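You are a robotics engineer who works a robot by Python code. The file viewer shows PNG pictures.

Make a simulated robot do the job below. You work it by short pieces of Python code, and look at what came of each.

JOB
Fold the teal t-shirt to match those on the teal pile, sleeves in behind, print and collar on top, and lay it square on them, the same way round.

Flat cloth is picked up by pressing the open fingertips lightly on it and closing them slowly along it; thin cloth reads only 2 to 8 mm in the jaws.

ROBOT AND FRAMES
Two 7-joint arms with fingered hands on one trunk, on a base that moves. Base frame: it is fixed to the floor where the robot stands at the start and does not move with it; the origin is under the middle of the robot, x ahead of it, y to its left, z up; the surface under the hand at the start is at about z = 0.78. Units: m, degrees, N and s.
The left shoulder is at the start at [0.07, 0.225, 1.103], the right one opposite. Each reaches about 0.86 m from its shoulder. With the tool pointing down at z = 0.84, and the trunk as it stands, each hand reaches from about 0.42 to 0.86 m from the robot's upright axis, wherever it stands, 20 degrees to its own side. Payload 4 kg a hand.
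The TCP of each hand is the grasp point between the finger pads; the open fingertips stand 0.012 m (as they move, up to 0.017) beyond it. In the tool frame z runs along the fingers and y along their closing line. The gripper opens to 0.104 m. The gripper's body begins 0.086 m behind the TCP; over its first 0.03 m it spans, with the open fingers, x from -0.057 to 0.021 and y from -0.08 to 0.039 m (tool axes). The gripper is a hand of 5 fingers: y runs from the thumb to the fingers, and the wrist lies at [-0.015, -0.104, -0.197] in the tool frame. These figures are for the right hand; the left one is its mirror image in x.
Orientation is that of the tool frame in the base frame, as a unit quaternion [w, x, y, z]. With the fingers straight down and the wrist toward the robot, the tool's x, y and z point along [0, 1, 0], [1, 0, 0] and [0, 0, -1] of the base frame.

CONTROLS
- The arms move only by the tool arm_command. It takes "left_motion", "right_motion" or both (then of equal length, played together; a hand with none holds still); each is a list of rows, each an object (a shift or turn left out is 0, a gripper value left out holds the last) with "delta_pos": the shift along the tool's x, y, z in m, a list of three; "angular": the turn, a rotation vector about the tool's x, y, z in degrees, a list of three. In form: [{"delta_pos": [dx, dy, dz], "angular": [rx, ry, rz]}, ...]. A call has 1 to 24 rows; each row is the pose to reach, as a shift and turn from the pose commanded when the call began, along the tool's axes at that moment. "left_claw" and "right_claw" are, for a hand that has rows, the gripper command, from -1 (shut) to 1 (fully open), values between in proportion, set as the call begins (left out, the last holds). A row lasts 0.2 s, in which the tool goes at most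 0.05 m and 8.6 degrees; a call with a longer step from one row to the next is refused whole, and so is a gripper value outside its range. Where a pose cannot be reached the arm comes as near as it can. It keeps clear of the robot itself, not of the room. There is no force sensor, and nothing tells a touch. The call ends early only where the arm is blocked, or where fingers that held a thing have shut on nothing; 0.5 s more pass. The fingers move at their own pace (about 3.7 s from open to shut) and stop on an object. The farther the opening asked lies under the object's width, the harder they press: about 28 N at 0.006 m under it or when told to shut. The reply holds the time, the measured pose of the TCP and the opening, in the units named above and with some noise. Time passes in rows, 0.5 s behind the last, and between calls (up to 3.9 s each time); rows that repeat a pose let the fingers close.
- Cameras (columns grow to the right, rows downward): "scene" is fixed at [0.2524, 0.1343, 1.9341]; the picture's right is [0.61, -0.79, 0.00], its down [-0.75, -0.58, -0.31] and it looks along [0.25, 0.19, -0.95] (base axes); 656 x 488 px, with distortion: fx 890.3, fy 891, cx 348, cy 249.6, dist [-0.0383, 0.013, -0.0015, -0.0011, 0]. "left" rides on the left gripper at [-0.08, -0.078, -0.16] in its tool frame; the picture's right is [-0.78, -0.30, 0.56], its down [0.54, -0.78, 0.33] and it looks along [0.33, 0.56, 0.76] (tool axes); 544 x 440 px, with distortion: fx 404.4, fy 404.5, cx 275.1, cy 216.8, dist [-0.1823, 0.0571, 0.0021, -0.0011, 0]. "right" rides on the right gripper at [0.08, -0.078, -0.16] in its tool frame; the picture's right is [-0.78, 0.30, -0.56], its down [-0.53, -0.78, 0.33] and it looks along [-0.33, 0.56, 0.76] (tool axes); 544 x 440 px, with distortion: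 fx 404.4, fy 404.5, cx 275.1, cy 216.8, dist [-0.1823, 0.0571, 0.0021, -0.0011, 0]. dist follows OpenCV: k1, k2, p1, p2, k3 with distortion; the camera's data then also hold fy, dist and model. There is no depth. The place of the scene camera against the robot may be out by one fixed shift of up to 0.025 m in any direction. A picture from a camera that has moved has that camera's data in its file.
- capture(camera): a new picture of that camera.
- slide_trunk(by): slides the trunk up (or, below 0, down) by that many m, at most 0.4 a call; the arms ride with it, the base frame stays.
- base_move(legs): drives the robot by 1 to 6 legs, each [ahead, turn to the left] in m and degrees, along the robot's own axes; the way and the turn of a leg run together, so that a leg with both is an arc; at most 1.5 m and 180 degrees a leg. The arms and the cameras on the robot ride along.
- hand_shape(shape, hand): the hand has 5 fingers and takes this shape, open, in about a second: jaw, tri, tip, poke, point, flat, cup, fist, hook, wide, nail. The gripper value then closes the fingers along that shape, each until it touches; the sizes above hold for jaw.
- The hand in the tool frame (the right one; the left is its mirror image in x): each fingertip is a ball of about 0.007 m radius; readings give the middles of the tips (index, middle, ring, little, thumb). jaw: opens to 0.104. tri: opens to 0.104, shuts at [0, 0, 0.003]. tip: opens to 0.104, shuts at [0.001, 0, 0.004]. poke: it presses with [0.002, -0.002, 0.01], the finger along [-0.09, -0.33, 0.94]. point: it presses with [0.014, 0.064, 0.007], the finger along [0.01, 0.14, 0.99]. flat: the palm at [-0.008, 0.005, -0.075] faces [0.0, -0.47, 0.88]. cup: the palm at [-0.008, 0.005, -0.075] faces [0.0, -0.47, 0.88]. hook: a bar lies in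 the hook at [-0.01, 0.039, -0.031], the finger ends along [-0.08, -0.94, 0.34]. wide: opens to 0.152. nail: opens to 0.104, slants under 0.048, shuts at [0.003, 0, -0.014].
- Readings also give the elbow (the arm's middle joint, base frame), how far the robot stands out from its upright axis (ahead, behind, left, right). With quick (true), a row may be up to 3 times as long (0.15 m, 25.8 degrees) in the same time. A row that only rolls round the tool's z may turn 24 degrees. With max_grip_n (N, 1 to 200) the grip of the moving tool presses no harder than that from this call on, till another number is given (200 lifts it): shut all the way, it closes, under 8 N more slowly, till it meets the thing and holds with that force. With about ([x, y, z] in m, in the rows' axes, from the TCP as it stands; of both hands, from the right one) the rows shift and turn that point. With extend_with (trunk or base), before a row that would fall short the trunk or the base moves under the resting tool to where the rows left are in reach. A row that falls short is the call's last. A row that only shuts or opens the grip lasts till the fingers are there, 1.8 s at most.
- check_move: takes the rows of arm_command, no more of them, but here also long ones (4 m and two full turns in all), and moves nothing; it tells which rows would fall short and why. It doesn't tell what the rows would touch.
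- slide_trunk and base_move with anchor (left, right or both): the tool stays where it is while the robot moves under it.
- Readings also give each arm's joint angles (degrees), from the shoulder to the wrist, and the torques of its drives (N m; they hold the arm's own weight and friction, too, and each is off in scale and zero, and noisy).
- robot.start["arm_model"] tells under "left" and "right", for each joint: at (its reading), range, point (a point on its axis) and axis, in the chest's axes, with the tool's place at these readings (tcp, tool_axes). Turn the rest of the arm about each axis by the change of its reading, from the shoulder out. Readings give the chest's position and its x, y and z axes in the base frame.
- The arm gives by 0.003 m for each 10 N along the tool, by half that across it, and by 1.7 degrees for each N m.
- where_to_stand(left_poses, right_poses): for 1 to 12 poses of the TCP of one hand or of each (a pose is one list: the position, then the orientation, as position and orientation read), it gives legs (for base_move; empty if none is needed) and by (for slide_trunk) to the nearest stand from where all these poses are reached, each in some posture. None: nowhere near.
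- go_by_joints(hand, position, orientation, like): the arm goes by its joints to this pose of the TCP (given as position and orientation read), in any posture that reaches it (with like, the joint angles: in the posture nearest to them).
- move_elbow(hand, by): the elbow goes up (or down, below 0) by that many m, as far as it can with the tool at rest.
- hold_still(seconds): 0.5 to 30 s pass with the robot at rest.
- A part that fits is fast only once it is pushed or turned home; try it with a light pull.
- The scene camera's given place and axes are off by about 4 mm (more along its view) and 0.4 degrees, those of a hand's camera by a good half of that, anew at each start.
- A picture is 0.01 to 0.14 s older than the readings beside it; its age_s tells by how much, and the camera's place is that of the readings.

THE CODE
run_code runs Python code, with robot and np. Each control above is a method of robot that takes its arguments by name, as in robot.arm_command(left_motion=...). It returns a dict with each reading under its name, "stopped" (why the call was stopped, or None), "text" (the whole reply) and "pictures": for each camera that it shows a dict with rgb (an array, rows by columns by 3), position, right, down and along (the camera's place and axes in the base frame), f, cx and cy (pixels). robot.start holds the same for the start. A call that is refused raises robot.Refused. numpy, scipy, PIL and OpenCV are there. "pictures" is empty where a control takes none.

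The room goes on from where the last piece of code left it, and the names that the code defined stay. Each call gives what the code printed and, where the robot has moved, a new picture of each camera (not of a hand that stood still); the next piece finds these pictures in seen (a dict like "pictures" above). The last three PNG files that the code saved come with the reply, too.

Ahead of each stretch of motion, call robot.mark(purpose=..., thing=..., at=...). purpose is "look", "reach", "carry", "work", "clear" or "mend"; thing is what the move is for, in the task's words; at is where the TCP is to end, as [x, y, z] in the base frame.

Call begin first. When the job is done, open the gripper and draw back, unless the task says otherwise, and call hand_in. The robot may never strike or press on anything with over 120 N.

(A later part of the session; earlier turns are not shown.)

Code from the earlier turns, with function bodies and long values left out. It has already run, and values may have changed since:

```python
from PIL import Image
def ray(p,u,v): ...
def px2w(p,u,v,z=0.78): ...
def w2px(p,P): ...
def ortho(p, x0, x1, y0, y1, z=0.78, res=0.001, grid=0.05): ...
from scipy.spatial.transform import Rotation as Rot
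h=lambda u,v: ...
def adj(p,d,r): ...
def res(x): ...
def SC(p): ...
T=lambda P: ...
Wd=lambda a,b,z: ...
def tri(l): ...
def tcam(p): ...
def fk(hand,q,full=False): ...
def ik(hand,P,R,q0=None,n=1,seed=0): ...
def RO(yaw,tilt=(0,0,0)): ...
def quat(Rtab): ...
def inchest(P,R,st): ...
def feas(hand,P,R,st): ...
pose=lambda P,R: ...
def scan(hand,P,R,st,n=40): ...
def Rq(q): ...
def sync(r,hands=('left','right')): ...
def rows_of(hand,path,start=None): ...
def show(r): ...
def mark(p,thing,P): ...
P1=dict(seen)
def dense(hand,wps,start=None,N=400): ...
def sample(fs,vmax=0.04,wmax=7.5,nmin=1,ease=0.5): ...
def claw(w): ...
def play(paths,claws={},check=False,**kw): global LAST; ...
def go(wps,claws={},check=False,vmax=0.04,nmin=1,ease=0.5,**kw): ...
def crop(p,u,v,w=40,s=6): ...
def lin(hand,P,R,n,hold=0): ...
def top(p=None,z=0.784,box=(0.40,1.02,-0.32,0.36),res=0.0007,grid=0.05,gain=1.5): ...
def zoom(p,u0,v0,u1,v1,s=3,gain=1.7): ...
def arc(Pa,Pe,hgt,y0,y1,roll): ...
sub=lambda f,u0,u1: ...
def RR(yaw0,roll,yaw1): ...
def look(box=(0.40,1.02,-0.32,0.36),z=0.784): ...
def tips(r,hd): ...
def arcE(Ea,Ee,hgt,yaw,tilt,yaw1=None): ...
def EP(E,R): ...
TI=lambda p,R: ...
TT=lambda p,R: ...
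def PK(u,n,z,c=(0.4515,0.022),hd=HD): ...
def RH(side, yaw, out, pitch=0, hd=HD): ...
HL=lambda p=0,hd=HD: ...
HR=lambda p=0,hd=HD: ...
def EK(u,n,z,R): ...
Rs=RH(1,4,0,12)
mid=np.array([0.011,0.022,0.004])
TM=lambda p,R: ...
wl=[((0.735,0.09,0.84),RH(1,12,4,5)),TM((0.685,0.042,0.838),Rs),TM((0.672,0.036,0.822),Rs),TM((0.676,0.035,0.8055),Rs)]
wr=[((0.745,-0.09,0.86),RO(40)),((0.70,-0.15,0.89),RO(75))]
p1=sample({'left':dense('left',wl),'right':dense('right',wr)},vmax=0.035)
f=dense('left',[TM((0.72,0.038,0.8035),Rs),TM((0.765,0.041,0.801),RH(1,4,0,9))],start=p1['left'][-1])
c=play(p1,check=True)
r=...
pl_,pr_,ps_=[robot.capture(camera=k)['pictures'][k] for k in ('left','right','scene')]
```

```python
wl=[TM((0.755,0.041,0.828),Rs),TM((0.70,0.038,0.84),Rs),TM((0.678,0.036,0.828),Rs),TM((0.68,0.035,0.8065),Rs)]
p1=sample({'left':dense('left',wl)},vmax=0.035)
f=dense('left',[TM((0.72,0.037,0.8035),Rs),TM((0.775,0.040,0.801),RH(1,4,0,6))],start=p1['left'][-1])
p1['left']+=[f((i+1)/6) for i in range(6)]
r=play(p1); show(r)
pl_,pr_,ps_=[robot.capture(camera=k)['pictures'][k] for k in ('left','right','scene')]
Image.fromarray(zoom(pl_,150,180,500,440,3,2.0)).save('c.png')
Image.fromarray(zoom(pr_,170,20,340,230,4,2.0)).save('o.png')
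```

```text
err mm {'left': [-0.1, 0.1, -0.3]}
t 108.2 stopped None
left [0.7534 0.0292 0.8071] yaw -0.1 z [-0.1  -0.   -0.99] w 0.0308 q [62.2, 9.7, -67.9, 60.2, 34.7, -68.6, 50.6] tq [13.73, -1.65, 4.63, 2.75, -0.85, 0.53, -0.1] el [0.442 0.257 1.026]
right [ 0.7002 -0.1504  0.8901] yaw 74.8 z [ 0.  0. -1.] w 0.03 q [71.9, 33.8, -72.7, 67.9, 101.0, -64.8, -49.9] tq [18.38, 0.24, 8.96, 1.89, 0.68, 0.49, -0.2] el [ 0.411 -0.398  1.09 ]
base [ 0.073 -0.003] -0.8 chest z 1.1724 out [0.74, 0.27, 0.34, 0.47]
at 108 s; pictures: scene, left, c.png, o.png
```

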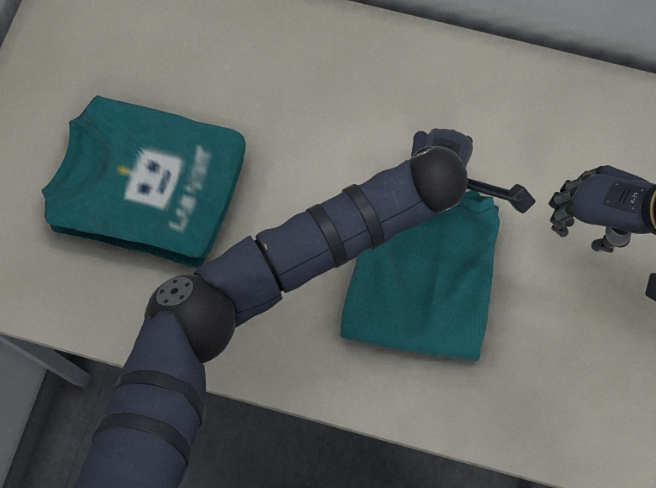

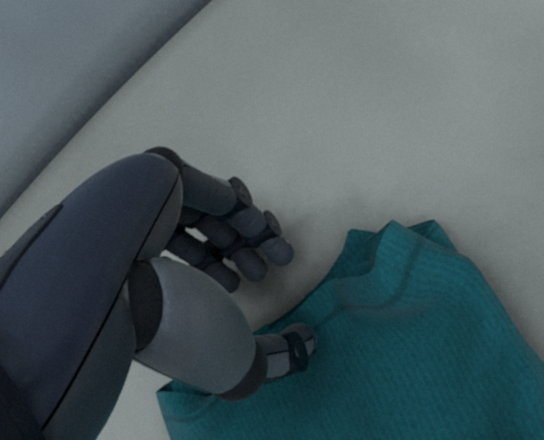

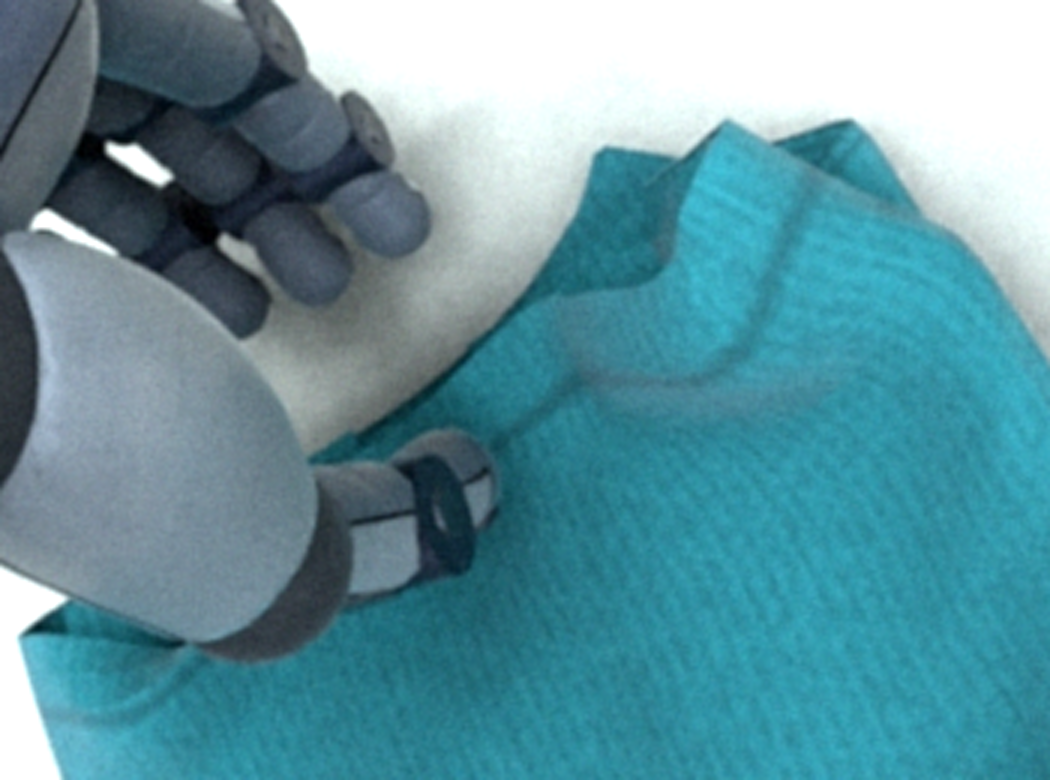

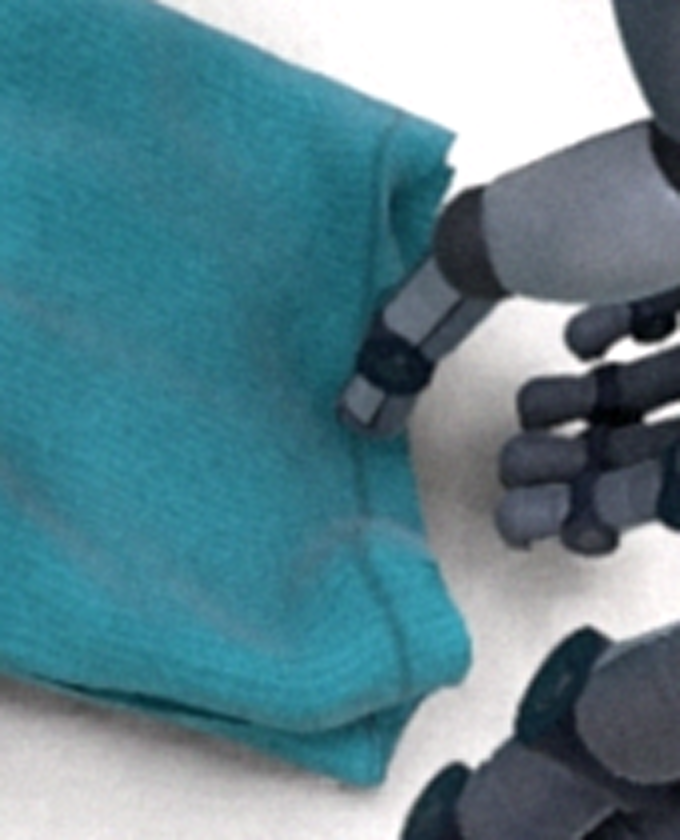

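```python
p=P1['left']
for u,v in [(5,245),(190,335)]:
    d=T(ray(p,*h(u,v))); o=T(p['position'])
    print([ (o+d*(aw-o[0])/d[0]).round(3) for aw in (1.03,1.05)])
Image.fromarray(zoom(robot.capture(camera='scene')['pictures']['scene'],0,320,140,488,5,2.5)).save('c.png')
def wrist(hand,P,R): return np.array(P)+R@np.array([0.015 if hand=='left' else -0.015,-0.104,-0.197])
def shoulder(hand,st):
    a,b,hd,zc=st; return np.array([a,b,zc])+Rot.from_euler('z',hd,degrees=True).apply([0.07,0.225 if hand=='left' else -0.225,0])
AL=20
keys={'pickL':('left',(0.715,0.108,0.80),RO(4+AL)),'pickR':('right',(0.725,-0.026,0.80),RO(184-AL)),
'hangL':('left',(0.715,0.30,1.08),RO(-90+AL)),'hangR':('right',(0.58,0.30,1.08),RO(90-AL)),
'endL':('left',(0.715,0.49,0.875),RO(-90+AL,(-15,0,0))),'endR':('right',(0.58,0.49,0.875),RO(90-AL,(-15,0,0))),
'swL':('left',(0.715,0.55,0.875),RO(-90+AL,(5,0,0))),'swR':('right',(0.58,0.55,0.875),RO(90-AL,(0,0,0)))}
for st in [(0.22,0.078,29,1.17),(0.22,0.12,20,1.17),(0.22,0.16,15,1.17),(0.21,0.16,25,1.17),(0.22,0.12,30,1.12)]:
    print(st,{k:round(float(np.linalg.norm(wrist(hd,P,R)-shoulder(hd,st))),3) for k,(hd,P,R) in keys.items()})
print({k:wrist(*v).round(3).tolist() for k,v in keys.items()})
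```

```text
[array([1.03 , 0.73 , 1.103]), array([1.05 , 0.745, 1.098])]
[array([1.03, 0.73, 0.93]), array([1.05 , 0.745, 0.918])]
(0.22, 0.078, 29, 1.17) {'pickL': 0.527, 'pickR': 0.474, 'hangL': 0.541, 'hangR': 0.345, 'endL': 0.632, 'endR': 0.558, 'swL': 0.622, 'swR': 0.566}
(0.22, 0.12, 20, 1.17) {'pickL': 0.52, 'pickR': 0.498, 'hangL': 0.499, 'hangR': 0.346, 'endL': 0.577, 'endR': 0.551, 'swL': 0.567, 'swR': 0.559}
(0.22, 0.16, 15, 1.17) {'pickL': 0.527, 'pickR': 0.513, 'hangL': 0.476, 'hangR': 0.335, 'endL': 0.541, 'endR': 0.532, 'swL': 0.53, 'swR': 0.54}
(0.21, 0.16, 25, 1.17) {'pickL': 0.564, 'pickR': 0.493, 'hangL': 0.526, 'hangR': 0.304, 'endL': 0.586, 'endR': 0.5, 'swL': 0.576, 'swR': 0.509}
(0.22, 0.12, 30, 1.12) {'pickL': 0.536, 'pickR': 0.453, 'hangL': 0.551, 'hangR': 0.329, 'endL': 0.606, 'endR': 0.51, 'swL': 0.599, 'swR': 0.517}
{'pickL': [0.614, 0.079, 0.997], 'pickR': [0.829, -0.04, 0.997], 'hangL': [0.694, 0.403, 1.277], 'hangR': [0.559, 0.197, 1.277], 'endL': [0.694, 0.64, 1.039], 'endR': [0.559, 0.442, 1.092], 'swL': [0.694, 0.635, 1.08], 'swR': [0.559, 0.447, 1.072]}
at 108 s; pictures: c.png
```

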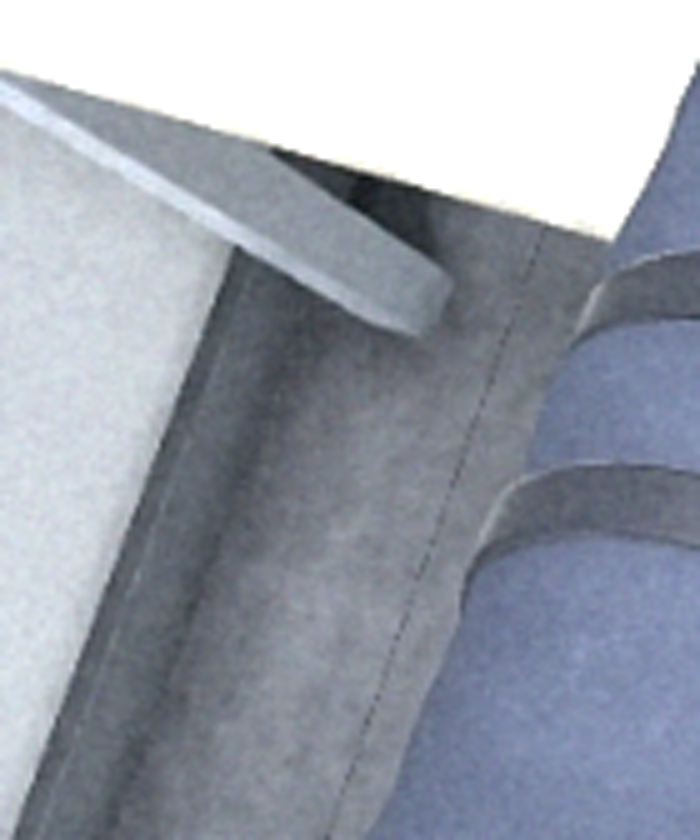

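```python
st=(0.227,0.098,22,1.172)
keys['liftL']=('left',(0.62,0.12,1.07),RO(4+AL-20)); keys['liftR']=('right',(0.60,-0.01,1.07),RO(184-AL-20))
for k,(hd,P,R) in keys.items():
    p,rr=inchest(P,R,st); o=[q for e,q in ik(hd,p,rr,None,n=20) if e<5e-4 and q[5]<0]
    Rz=Rot.from_euler('z',st[2],degrees=True)
    L=sorted([(Rz.apply(fk(hd,q,True)[2][3])+[st[0],st[1],st[3]],q) for q in o],key=lambda x:x[0][2])
    print(k,len(L),*[(x[0].round(2).tolist(),x[1].round(0).astype(int).tolist()) for x in ([L[0],L[len(L)//2],L[-1]] if L else [])],sep='\n    ')
```

```text
pickL
    5
    ([0.38, 0.26, 0.9], [23, -21, -54, 82, -24, -92, 55])
    ([0.38, 0.26, 0.9], [23, -21, -54, 82, -24, -92, 55])
    ([0.48, 0.36, 0.99], [56, -10, -88, 82, 18, -94, 90])
pickR
    4
    ([0.59, -0.24, 0.98], [32, 45, -33, 88, 87, -113, -112])
    ([0.62, -0.26, 1.03], [45, 54, -56, 88, 99, -100, -113])
    ([0.63, -0.27, 1.08], [59, 57, -77, 88, 108, -91, -115])
hangL
    5
    ([0.49, 0.45, 1.05], [65, 2, -24, 84, 68, -113, -34])
    ([0.48, 0.5, 1.07], [70, 11, -36, 84, 80, -103, -31])
    ([0.47, 0.52, 1.1], [74, 16, -45, 84, 88, -95, -30])
hangR
    7
    ([0.66, 0.02, 1.04], [64, 4, -44, 121, 53, -113, 36])
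    ([0.68, -0.01, 1.08], [71, 10, -51, 121, 60, -105, 42])
    ([0.48, -0.02, 1.48], [162, -1, -140, 121, 161, -8, 5])
endL
    5
    ([0.4, 0.55, 1.01], [54, 25, -31, 53, 91, -95, -77])
    ([0.39, 0.56, 1.02], [57, 28, -41, 53, 99, -90, -77])
    ([0.53, 0.41, 1.17], [91, -11, 124, 53, -77, -102, -131])
endR
    6
    ([0.57, 0.14, 1.02], [59, -21, -65, 65, 33, -86, 21])
    ([0.57, 0.14, 1.02], [59, -21, -65, 65, 33, -86, 21])
    ([0.61, 0.15, 1.2], [96, -21, -114, 65, 87, -54, 41])
swL
    6
    ([0.39, 0.57, 1.03], [58, 28, -37, 58, 78, -94, -77])
    ([0.39, 0.59, 1.06], [65, 34, -55, 58, 93, -85, -76])
    ([0.39, 0.61, 1.13], [80, 38, -88, 58, 117, -72, -80])
swR
    7
    ([0.57, 0.14, 1.02], [59, -21, -69, 62, 33, -68, 26])
    ([0.57, 0.14, 1.02], [59, -21, -69, 62, 33, -68, 26])
    ([0.61, 0.15, 1.15], [87, -20, -106, 62, 68, -46, 47])
liftL
    4
    ([0.53, 0.42, 1.16], [86, -4, -69, 114, 55, -113, 85])
    ([0.52, 0.43, 1.22], [97, 0, -78, 114, 65, -101, 92])
    ([0.49, 0.44, 1.31], [114, 1, -90, 114, 75, -85, 98])
liftR
    5
    ([0.61, -0.29, 1.08], [51, 61, -22, 125, 129, -107, -51])
    ([0.61, -0.3, 1.09], [52, 62, -24, 125, 129, -106, -52])
    ([0.55, -0.33, 1.32], [-18, 117, 25, 125, 152, -75, -88])
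at 108 s; pictures: none, as the robot has not moved
```

```python
for ang in (-22,-45):
    d=np.array([np.cos(np.radians(ang)),np.sin(np.radians(ang)),0])
    path=[(np.array([0.073,-0.003,0.74])+d*rad,RO(90+ang)) for rad in (0.45,0.35,0.28,0.22,0.19,0.17,0.15)]
    c=robot.check_move(right_motion=rows_of('right',path)); print(ang,c['text'][:330])
w={'left':[((0.745,0.02,0.85),RO(0)),((0.66,-0.05,0.905),RO(2)),((0.56,-0.12,0.92),RO(2))],'right':[((0.64,-0.24,0.91),RO(100)),((0.53,-0.31,0.92),RO(135))]}
c=go(w,check=True)
```

```text
-22 every row is in reach
right fingertips at the last pose, as now bent (base frame): [[0.213, 0.047, 0.736], [0.23, 0.047, 0.736], [0.246, 0.048, 0.739], [0.262, 0.049, 0.752], [0.219, 0.002, 0.737]]
-45 every row is in reach
right fingertips at the last pose, as now bent (base frame): [[0.21, -0.011, 0.736], [0.226, -0.018, 0.736], [0.241, -0.023, 0.739], [0.256, -0.029, 0.752], [0.198, -0.055, 0.737]]
every row is in reach
left fingertips at the last pose, as now bent (base frame): [[0.587, 0.103, 0.916], [0.58, 0.118, 0.916], [0.574, 0.133, 0.92], [0.57, 0.148, 0.933], [0.543, 0.09, 0.917]]
right fingertips at the last pose, as now bent (base frame): [[0.585, -0.085, 0.916], [0.592, -0.069, 0.916], [0.597, -0.054, 0.919], [0.602, -0.039, 0.932], [0.629, -0.097, 0.917]]
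at 108 s; pictures: scene
```

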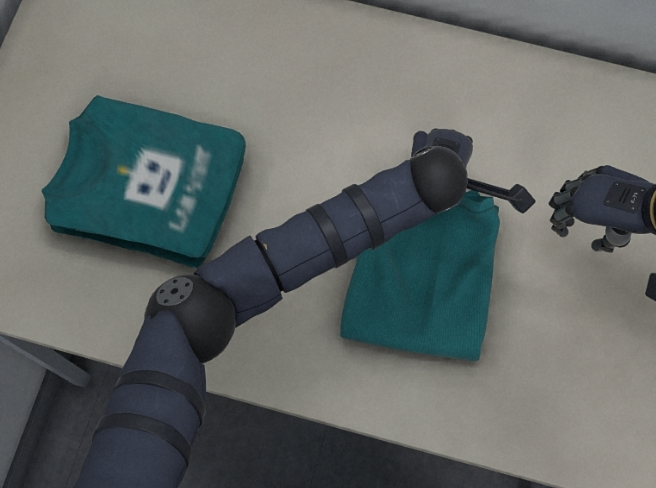

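```python
mark('reach','teal t-shirt, collar end',(0.72,0.04,0.80))
r=go(w,{'left':claw(0.052),'right':claw(0.052)}); show(r)
PK_pre=robot.capture(camera='scene')['pictures']['scene']
Image.fromarray(top(PK_pre,z=0.795,box=(0.45,0.85,-0.15,0.25),res=0.0005)).save('p.png')
r=robot.base_move(legs=[[0,45],[0.185,-22]]); show(r); sync(r); print(r['stopped'])
look(box=(0.45,0.85,-0.15,0.25),z=0.795)
```

```text
err mm {'left': [-0.1, -0.3, -1.0], 'right': [-0.5, -0.7, -0.0]}
t 110.9 stopped None
left [ 0.5599 -0.1203  0.919 ] yaw 1.9 z [ 0.    0.01 -1.  ] w 0.0515 q [63.9, -1.7, -74.9, 96.5, 26.0, -105.9, 82.0] tq [11.16, -3.91, 5.74, 2.0, -0.97, 0.13, -0.11] el [0.445 0.19  1.033]
right [ 0.5295 -0.3107  0.92  ] yaw 135.2 z [ 0.  0. -1.] w 0.0511 q [69.0, 55.8, -68.7, 85.3, 113.8, -103.3, -103.9] tq [14.55, 1.92, 8.52, 0.68, 0.97, -0.26, -0.08] el [ 0.327 -0.492  1.108]
base [ 0.073 -0.003] -0.8 chest z 1.1731 out [0.6, 0.27, 0.31, 0.56]
t 114.8 stopped None
left [0.7225 0.1746 0.9189] yaw 24.5 z [-0.  0. -1.] w 0.0515 q [63.8, -1.7, -74.6, 96.5, 26.0, -106.0, 81.9] tq [10.65, -3.39, 5.59, 2.13, -1.01, 0.13, -0.11] el [0.496 0.417 1.033]
right [ 0.7679 -0.0126  0.9187] yaw 157.7 z [ 0.  0. -1.] w 0.0511 q [68.9, 55.7, -68.6, 85.1, 113.7, -103.4, -103.9] tq [14.73, 1.78, 8.53, 0.83, 0.93, -0.23, -0.17] el [ 0.65  -0.257  1.107]
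base [0.226 0.098] 21.8 chest z 1.1731 out [0.61, 0.27, 0.31, 0.56]
None
at 115 s; pictures: scene, right, left, p.png, o.png, c.png
```

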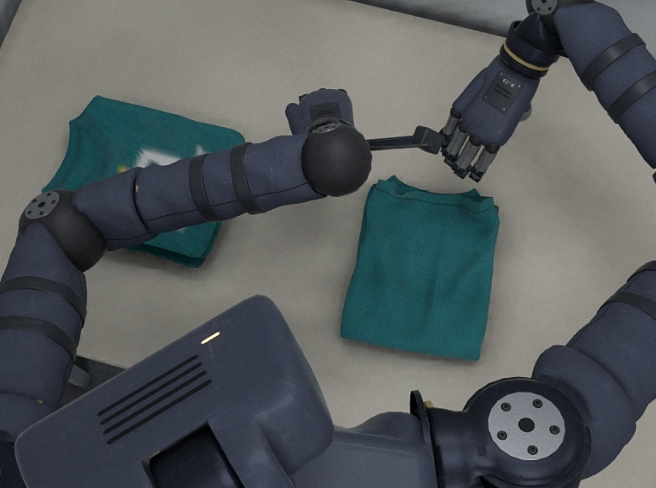

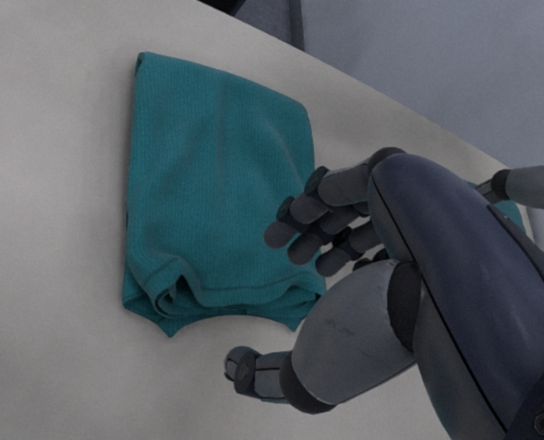

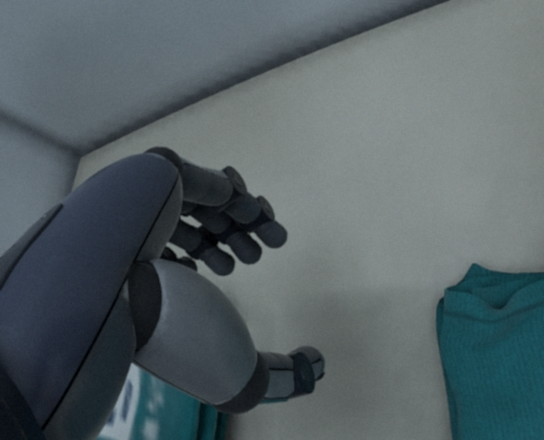

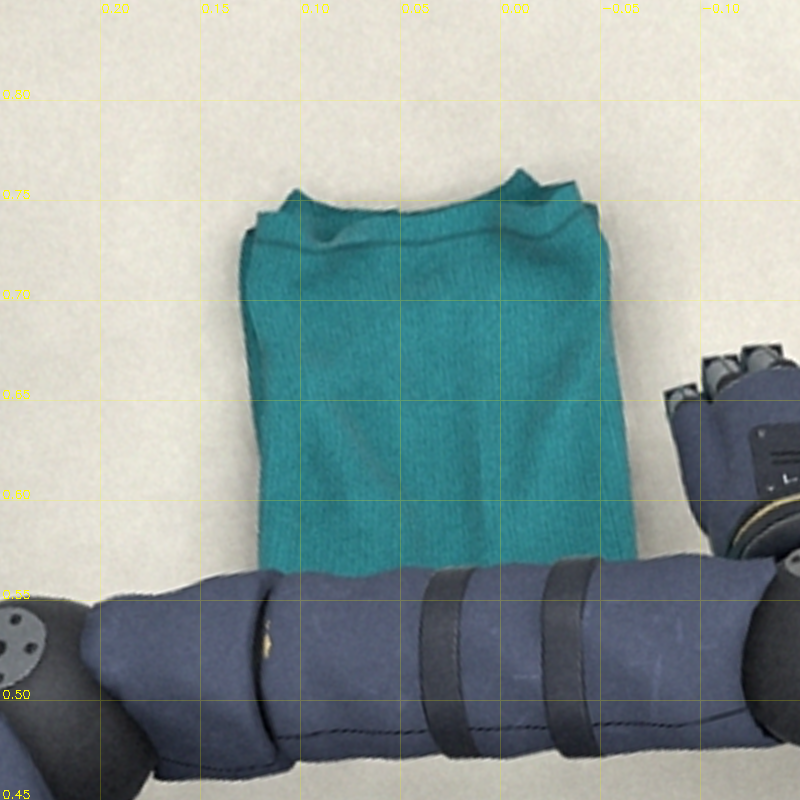

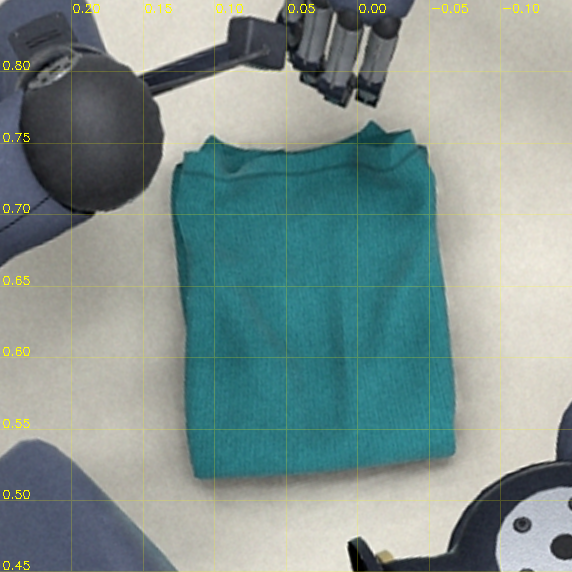

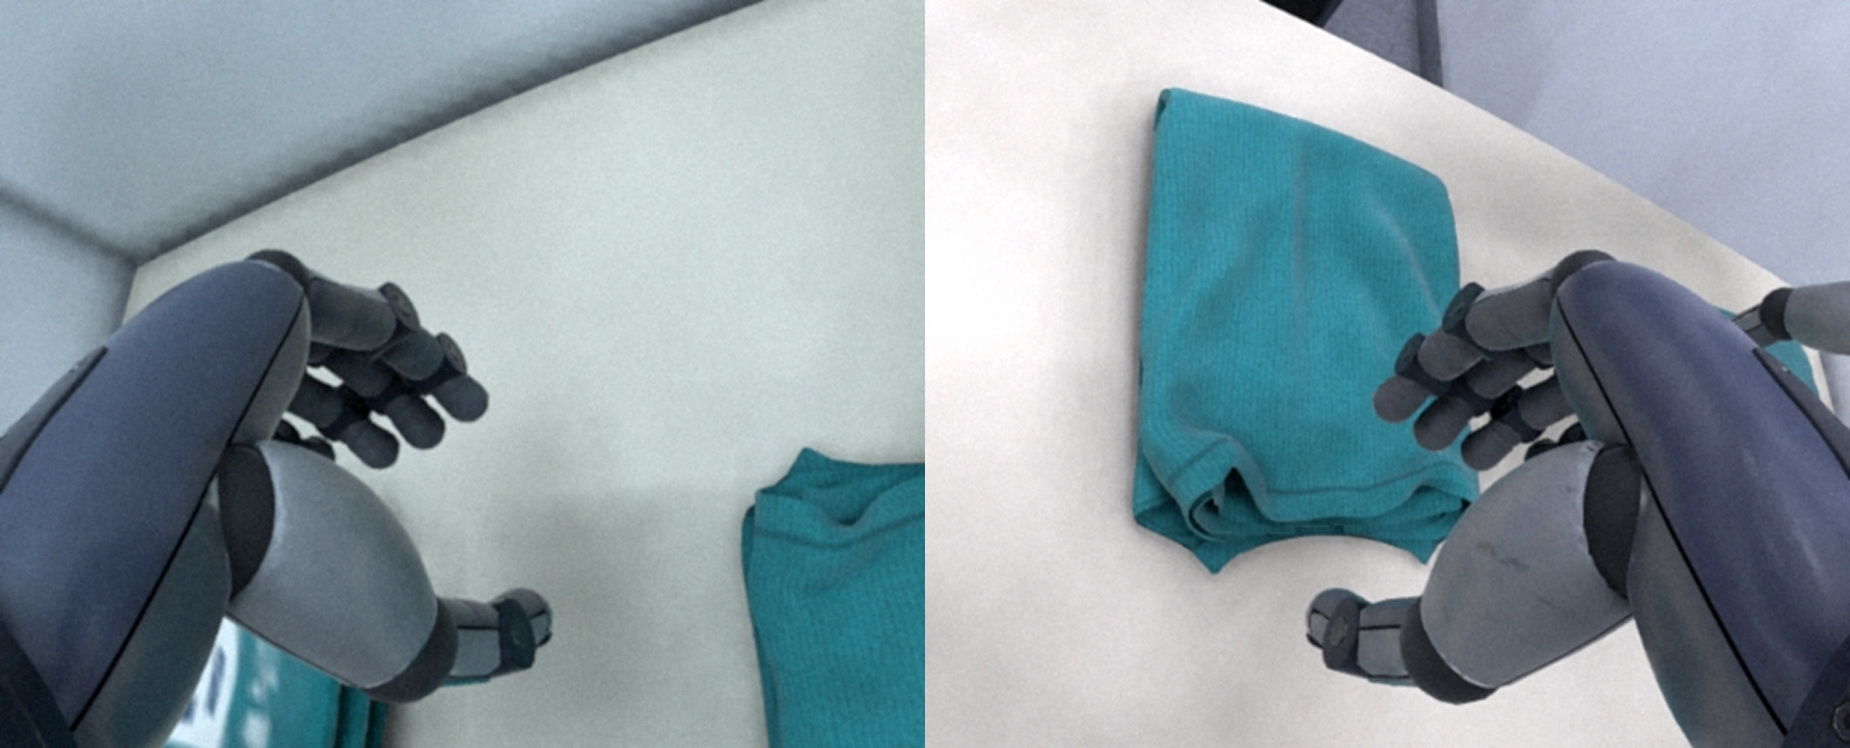

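```python
pr_=robot.capture(camera='right')['pictures']['right']; pl_=robot.capture(camera='left')['pictures']['left']
Image.fromarray(zoom(pr_,100,220,340,350,5,2.0)).save('c.png')
print('R cam',[T(px2w(pr_,u,v,z)).round(4) for u,v,z in [(171,337,0.783),(123,305,0.786),(295,331,0.783),(158,310,0.795),(183,275,0.815)]])
print('L cam',[T(px2w(pl_,u,v,z)).round(4) for u,v,z in [(474,263,0.783),(438,303,0.786),(445,289,0.80)]])
AL=8; SEP=0.067
def pair(c,hd,tilt=0,sep=SEP,al=AL,du=(0,0)):
    # c: middle between the two fingertip ends; hd: where the collar end points at the pick-up; tilt>0: fingers point along hd
    Rz=Rot.from_euler('z',hd,degrees=True).as_matrix(); Ry=Rot.from_euler('y',-tilt,degrees=True).as_matrix(); out={}
    for k,s,yw,d in (('left',1,al,du[0]),('right',-1,180-al,du[1])):
        R=Rz@Ry@RO(yw); out[k]=(np.array(c,float)+Rz@np.array([d,s*sep,0])-0.010*R[:,2],R)
    return out
seq=[pair((0.715,0.039,0.83),4),pair((0.71,0.039,0.79),4),pair((0.68,0.037,0.79),4),pair((0.64,0.04,0.92),4),pair((0.60,0.06,1.03),-5),pair((0.62,0.14,1.08),-35),pair((0.64,0.22,1.09),-70),pair((0.647,0.29,1.06),-90),pair((0.647,0.38,1.0),-90,8),pair((0.647,0.45,0.93),-90,15),pair((0.647,0.485,0.868),-90,15),pair((0.647,0.56,0.868),-90,0)]
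c=play({k:[s[k] for s in seq] for k in ('left','right')},check=True)
```

```text
R cam [array([ 0.7762, -0.0112,  0.783 ]), array([ 0.7567, -0.0496,  0.786 ]), array([0.7651, 0.1034, 0.783 ]), array([ 0.7592, -0.0264,  0.795 ]), array([ 0.7365, -0.0165,  0.815 ])]
L cam [array([0.7597, 0.1019, 0.783 ]), array([0.7332, 0.1288, 0.786 ]), array([0.7399, 0.1205, 0.8   ])]
every row is in reach
left fingertips at the last pose, as now bent (base frame): [[0.461, 0.756, 0.875], [0.475, 0.764, 0.875], [0.49, 0.771, 0.879], [0.504, 0.779, 0.891], [0.432, 0.817, 0.876]]
right fingertips at the last pose, as now bent (base frame): [[0.312, 0.768, 0.874], [0.328, 0.772, 0.874], [0.344, 0.777, 0.877], [0.359, 0.782, 0.89], [0.334, 0.704, 0.875]]
at 115 s; pictures: scene, c.png
```

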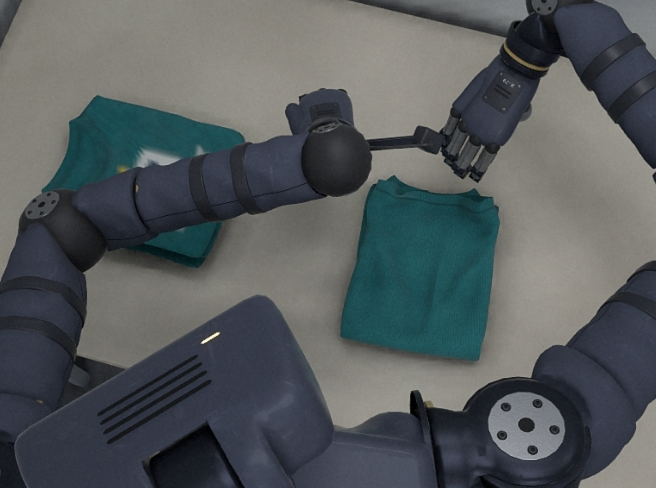

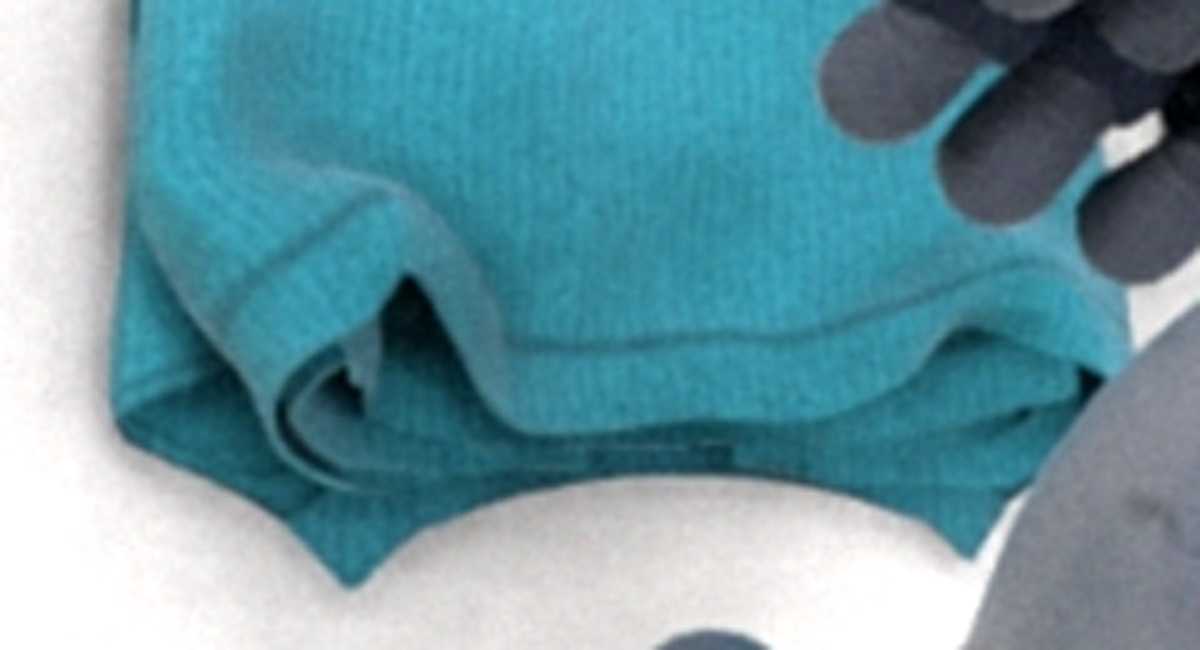

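```python
SEP=0.064
def pr2(c,hd,tilt=0,**k): return pair(c,hd,tilt,sep=k.pop('sep',SEP),**k)
hi=pr2((0.709,0.037,0.835),4); mid_=pr2((0.709,0.037,0.81),4); lo=pr2((0.709,0.037,0.7875),4)
w={'left':[(hi['left'][0]+[0,0.01,0],hi['left'][1]),mid_['left'],lo['left']],'right':[(hi['right'][0]+[0.004,0.008,0],hi['right'][1]),(mid_['right'][0]+[0,0.007,0],mid_['right'][1]),lo['right']]}
mark('reach','teal t-shirt, shoulder corners',(0.709,0.037,0.80))
r=go(w,{'left':claw(0.055),'right':claw(0.055)},vmax=0.025,ease=0.9); show(r); print(tips(r,'left'),tips(r,'right')); look(box=(0.45,0.85,-0.15,0.25),z=0.795)
```

```text
err mm {'left': [-1.0, 0.1, 2.3], 'right': [-1.3, 1.1, 2.7]}
t 117.1 stopped None
left [0.7036 0.1009 0.7998] yaw 12.1 z [ 0.  0. -1.] w 0.0546 q [59.5, -6.5, -92.3, 87.3, 22.9, -86.8, 85.9] tq [8.66, -4.54, 4.76, 2.01, -0.88, 0.0, -0.13] el [0.489 0.384 1.008]
right [ 0.7121 -0.0257  0.8002] yaw 176.0 z [-0.  0. -1.] w 0.0546 q [57.0, 54.8, -74.3, 90.0, 103.3, -97.5, -120.9] tq [10.81, 4.83, 6.2, 0.76, -0.27, -0.45, -0.22] el [ 0.635 -0.26   1.066]
base [0.226 0.098] 21.8 chest z 1.1733 out [0.57, 0.27, 0.31, 0.56]
[[0.739 0.102 0.796]
 [0.735 0.119 0.796]
 [0.732 0.134 0.8  ]
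 [0.731 0.151 0.812]
 [0.669 0.093 0.797]] [[ 0.678 -0.03   0.796]
 [ 0.678 -0.012  0.796]
 [ 0.679  0.003  0.8  ]
 [ 0.679  0.02   0.812]
 [ 0.749 -0.028  0.798]]
at 117 s; pictures: scene, right, left, o.png, c.png
```

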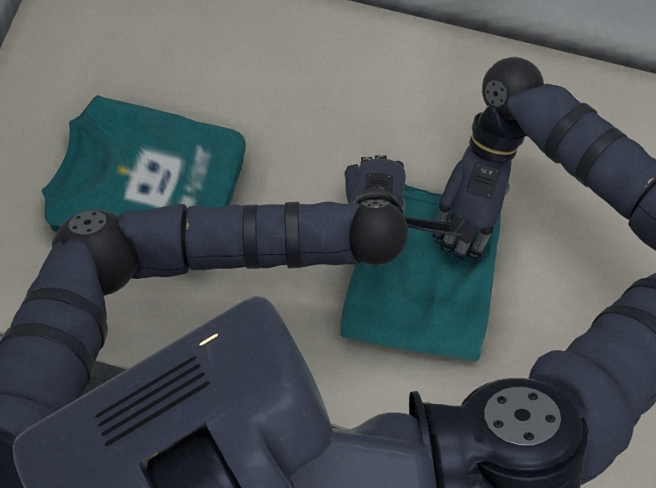

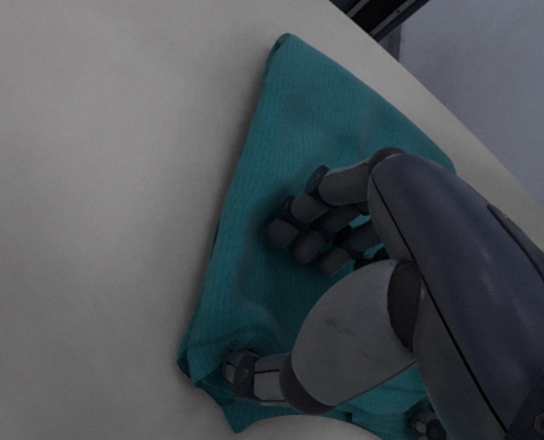

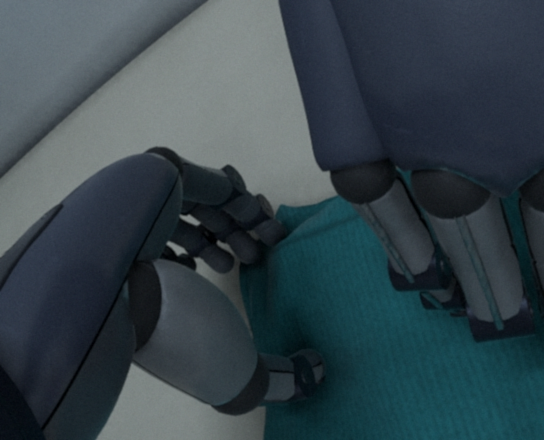

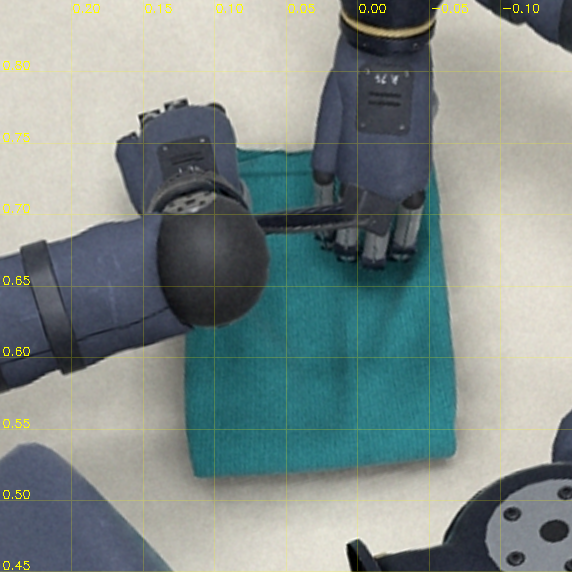

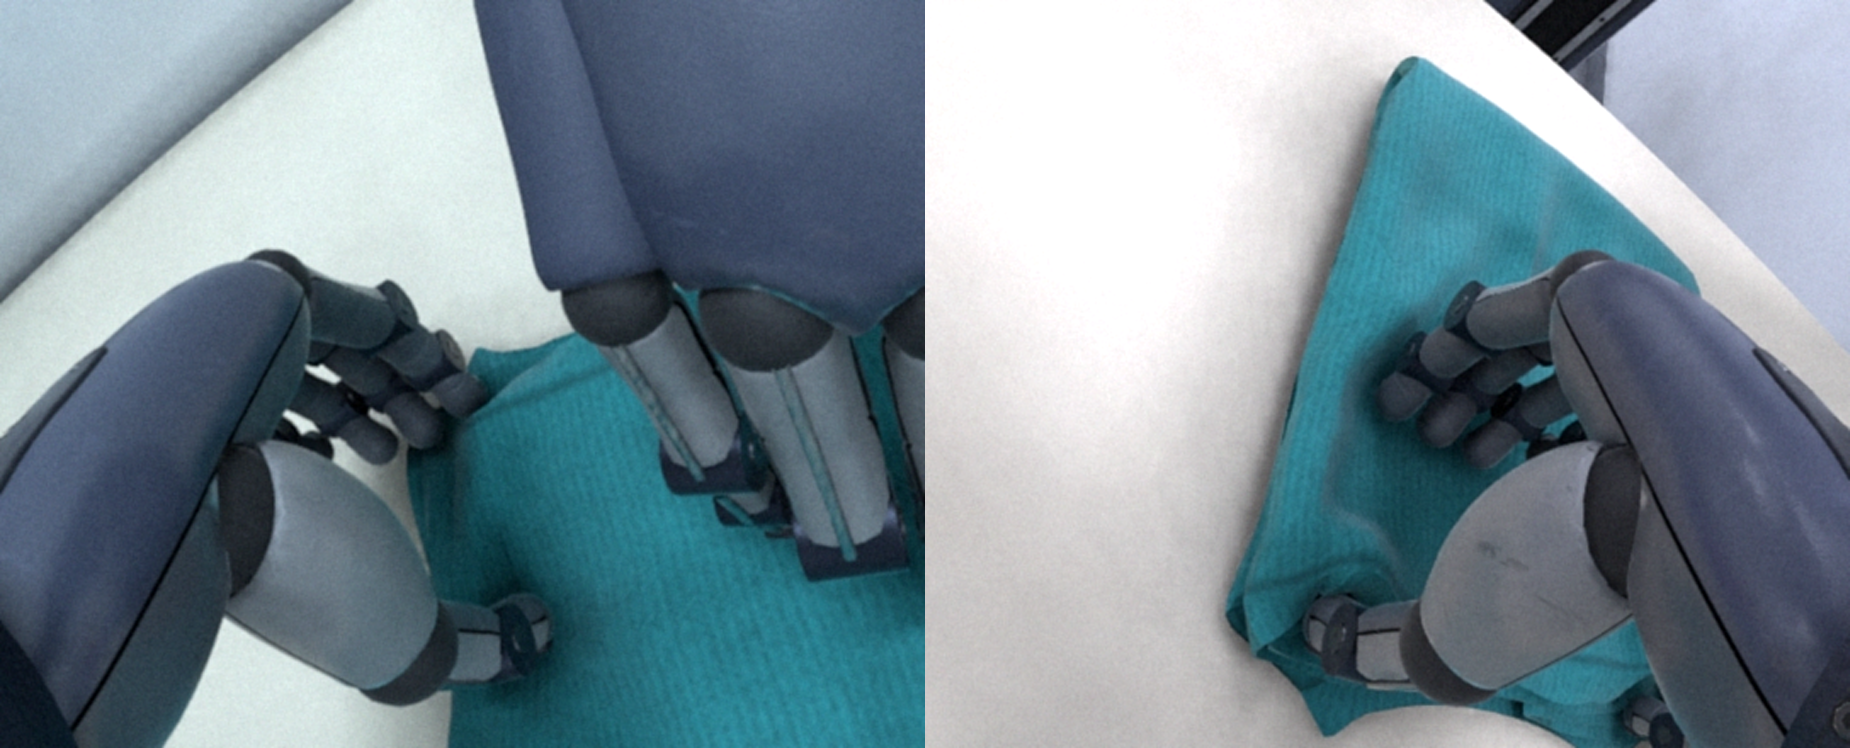

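```python
cl=pr2((0.709-0.026,0.037-0.0018,0.787),4)
mark('work','teal t-shirt, pinch shoulder corners',(0.683,0.035,0.797))
r=play({k:lin(k,*cl[k],10,1) for k in cl},{'left':-1,'right':-1}); show(r); print(tips(r,'left'),tips(r,'right')); look(box=(0.45,0.85,-0.15,0.25),z=0.795)
```

```text
err mm {'left': [-0.5, -0.4, 3.5], 'right': [-0.8, 1.1, 3.2]}
t 119.8 stopped None
left [0.678  0.0987 0.8005] yaw 12.2 z [ 0. -0. -1.] w 0.0 q [58.1, -5.3, -93.2, 92.7, 21.1, -90.4, 88.3] tq [7.51, -2.99, 3.65, 2.43, -0.2, -0.31, -0.21] el [0.484 0.389 1.   ]
right [ 0.6867 -0.0276  0.8002] yaw 176.1 z [ 0.01  0.   -1.  ] w 0.0 q [55.1, 57.5, -74.1, 96.6, 102.9, -95.2, -117.8] tq [9.13, 4.91, 5.56, 0.99, 0.01, -0.27, -0.15] el [ 0.625 -0.273  1.067]
base [0.226 0.098] 21.8 chest z 1.1732 out [0.54, 0.27, 0.31, 0.57]
[[0.686 0.093 0.795]
 [0.679 0.109 0.797]
 [0.672 0.125 0.8  ]
 [0.671 0.141 0.813]
 [0.666 0.095 0.798]] [[ 0.684 -0.034  0.796]
 [ 0.685 -0.017  0.796]
 [ 0.689  0.     0.8  ]
 [ 0.688  0.015  0.813]
 [ 0.706 -0.026  0.796]]
at 122 s; pictures: scene, right, left, o.png, c.png
```

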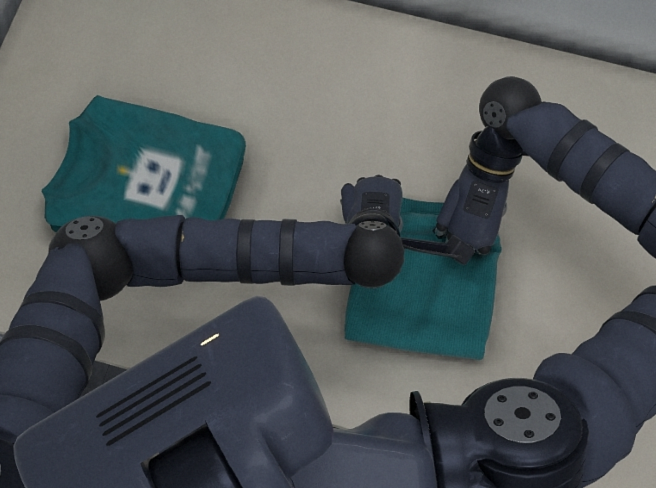

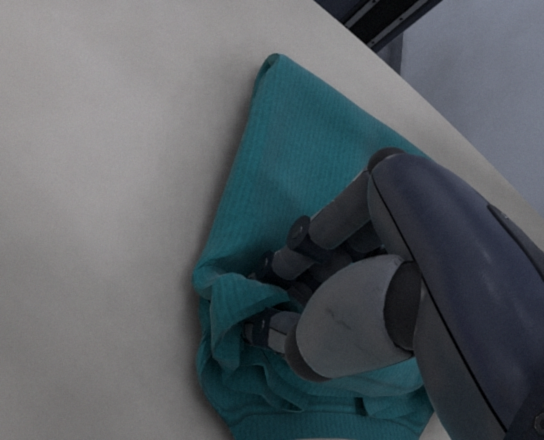

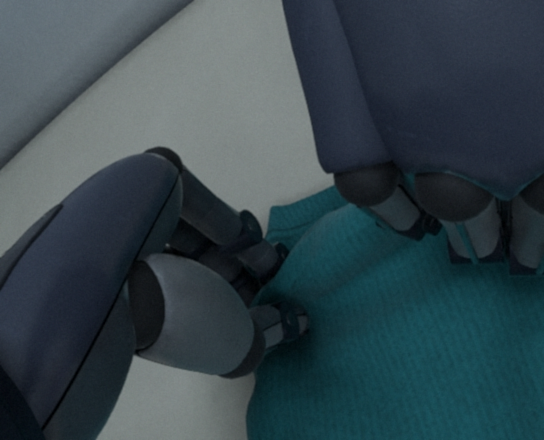

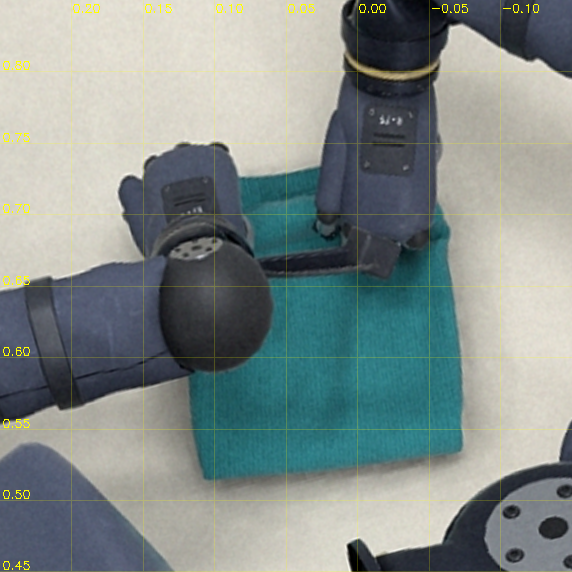

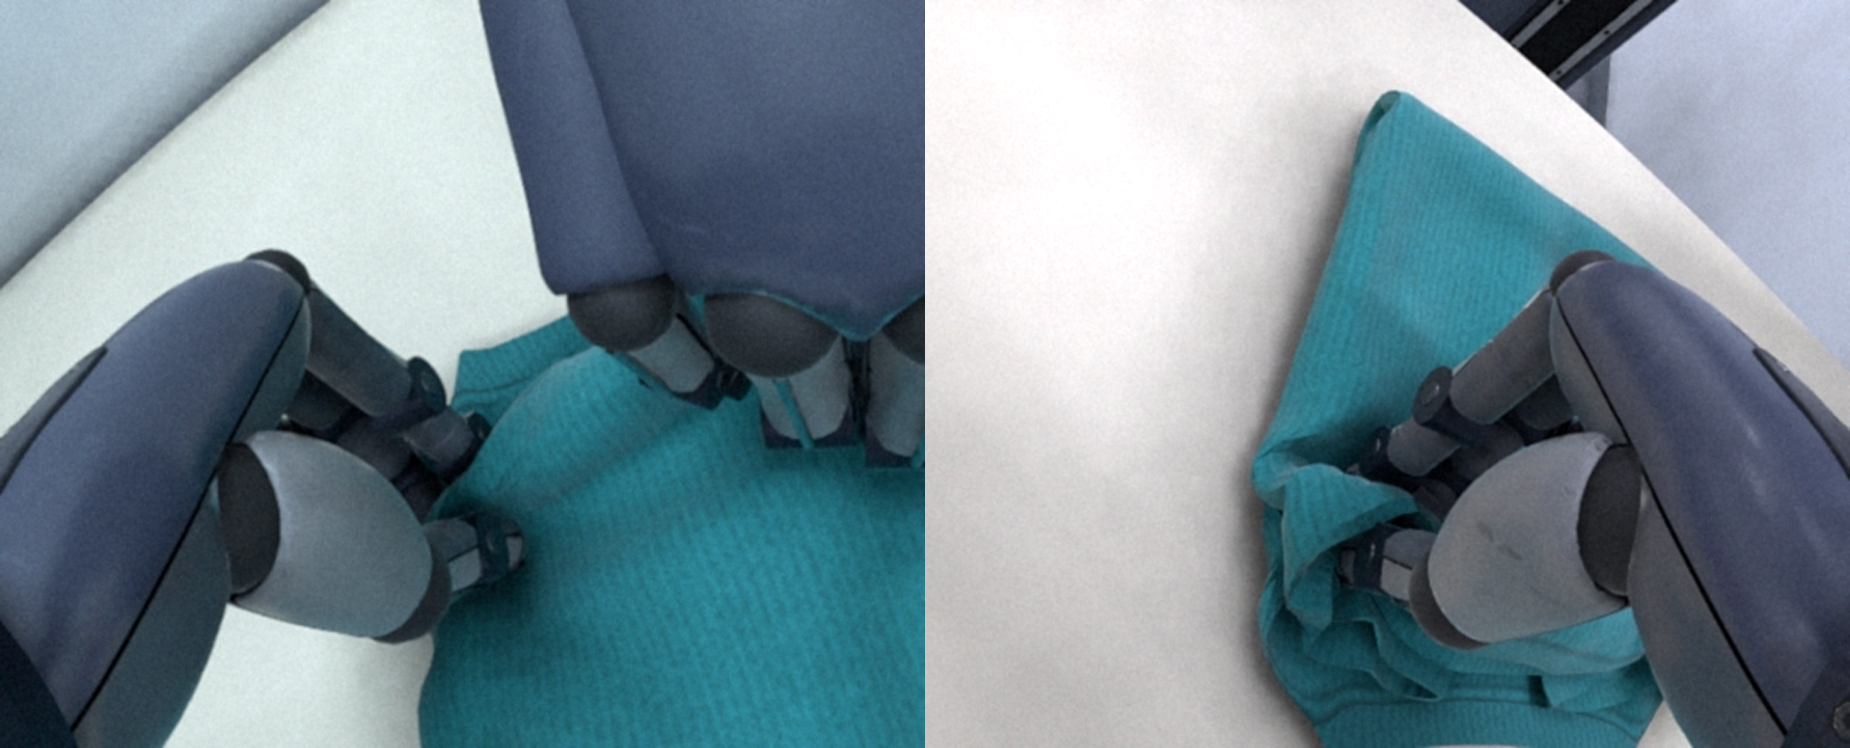

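```python
def zz(box=(0.45,0.85,-0.15,0.25),z=0.795):
    pl_,pr_=[robot.capture(camera=k)['pictures'][k] for k in ('left','right')]
    Image.fromarray(np.hstack([zoom(pl_,180,140,480,440,3,2.0),zoom(pr_,150,140,450,440,3,2.0)])).save('c.png')
    Image.fromarray(top(None,z=z,box=box,res=0.0005)).save('o.png')
    return pl_,pr_
PA=zz()
Image.open('c.png').save('before.png')
up=pr2((0.678,0.035,0.828),4)
mark('carry','teal t-shirt',(0.647,0.485,0.875))
r=go({k:[up[k]] for k in up},vmax=0.012); show(r); PB=zz()
```

```text
err mm {'left': [-1.3, -0.3, 1.0], 'right': [-1.2, 0.4, 0.8]}
t 124.1 stopped None
left [0.6723 0.0985 0.839 ] yaw 12.2 z [-0.  0. -1.] w 0.0 q [61.2, -5.3, -90.6, 97.2, 24.5, -95.5, 88.0] tq [9.61, -4.53, 5.69, 2.35, -1.04, -0.02, -0.13] el [0.493 0.392 1.016]
right [ 0.6812 -0.0285  0.8388] yaw 176.0 z [ 0. -0. -1.] w 0.0 q [57.6, 59.7, -72.1, 101.2, 105.9, -98.3, -113.8] tq [11.8, 4.04, 8.18, 1.32, 0.82, -0.5, -0.09] el [ 0.624 -0.282  1.081]
base [0.226 0.098] 21.8 chest z 1.1737 out [0.54, 0.27, 0.31, 0.57]
at 125 s; pictures: scene, right, left, before.png, c.png, o.png
```

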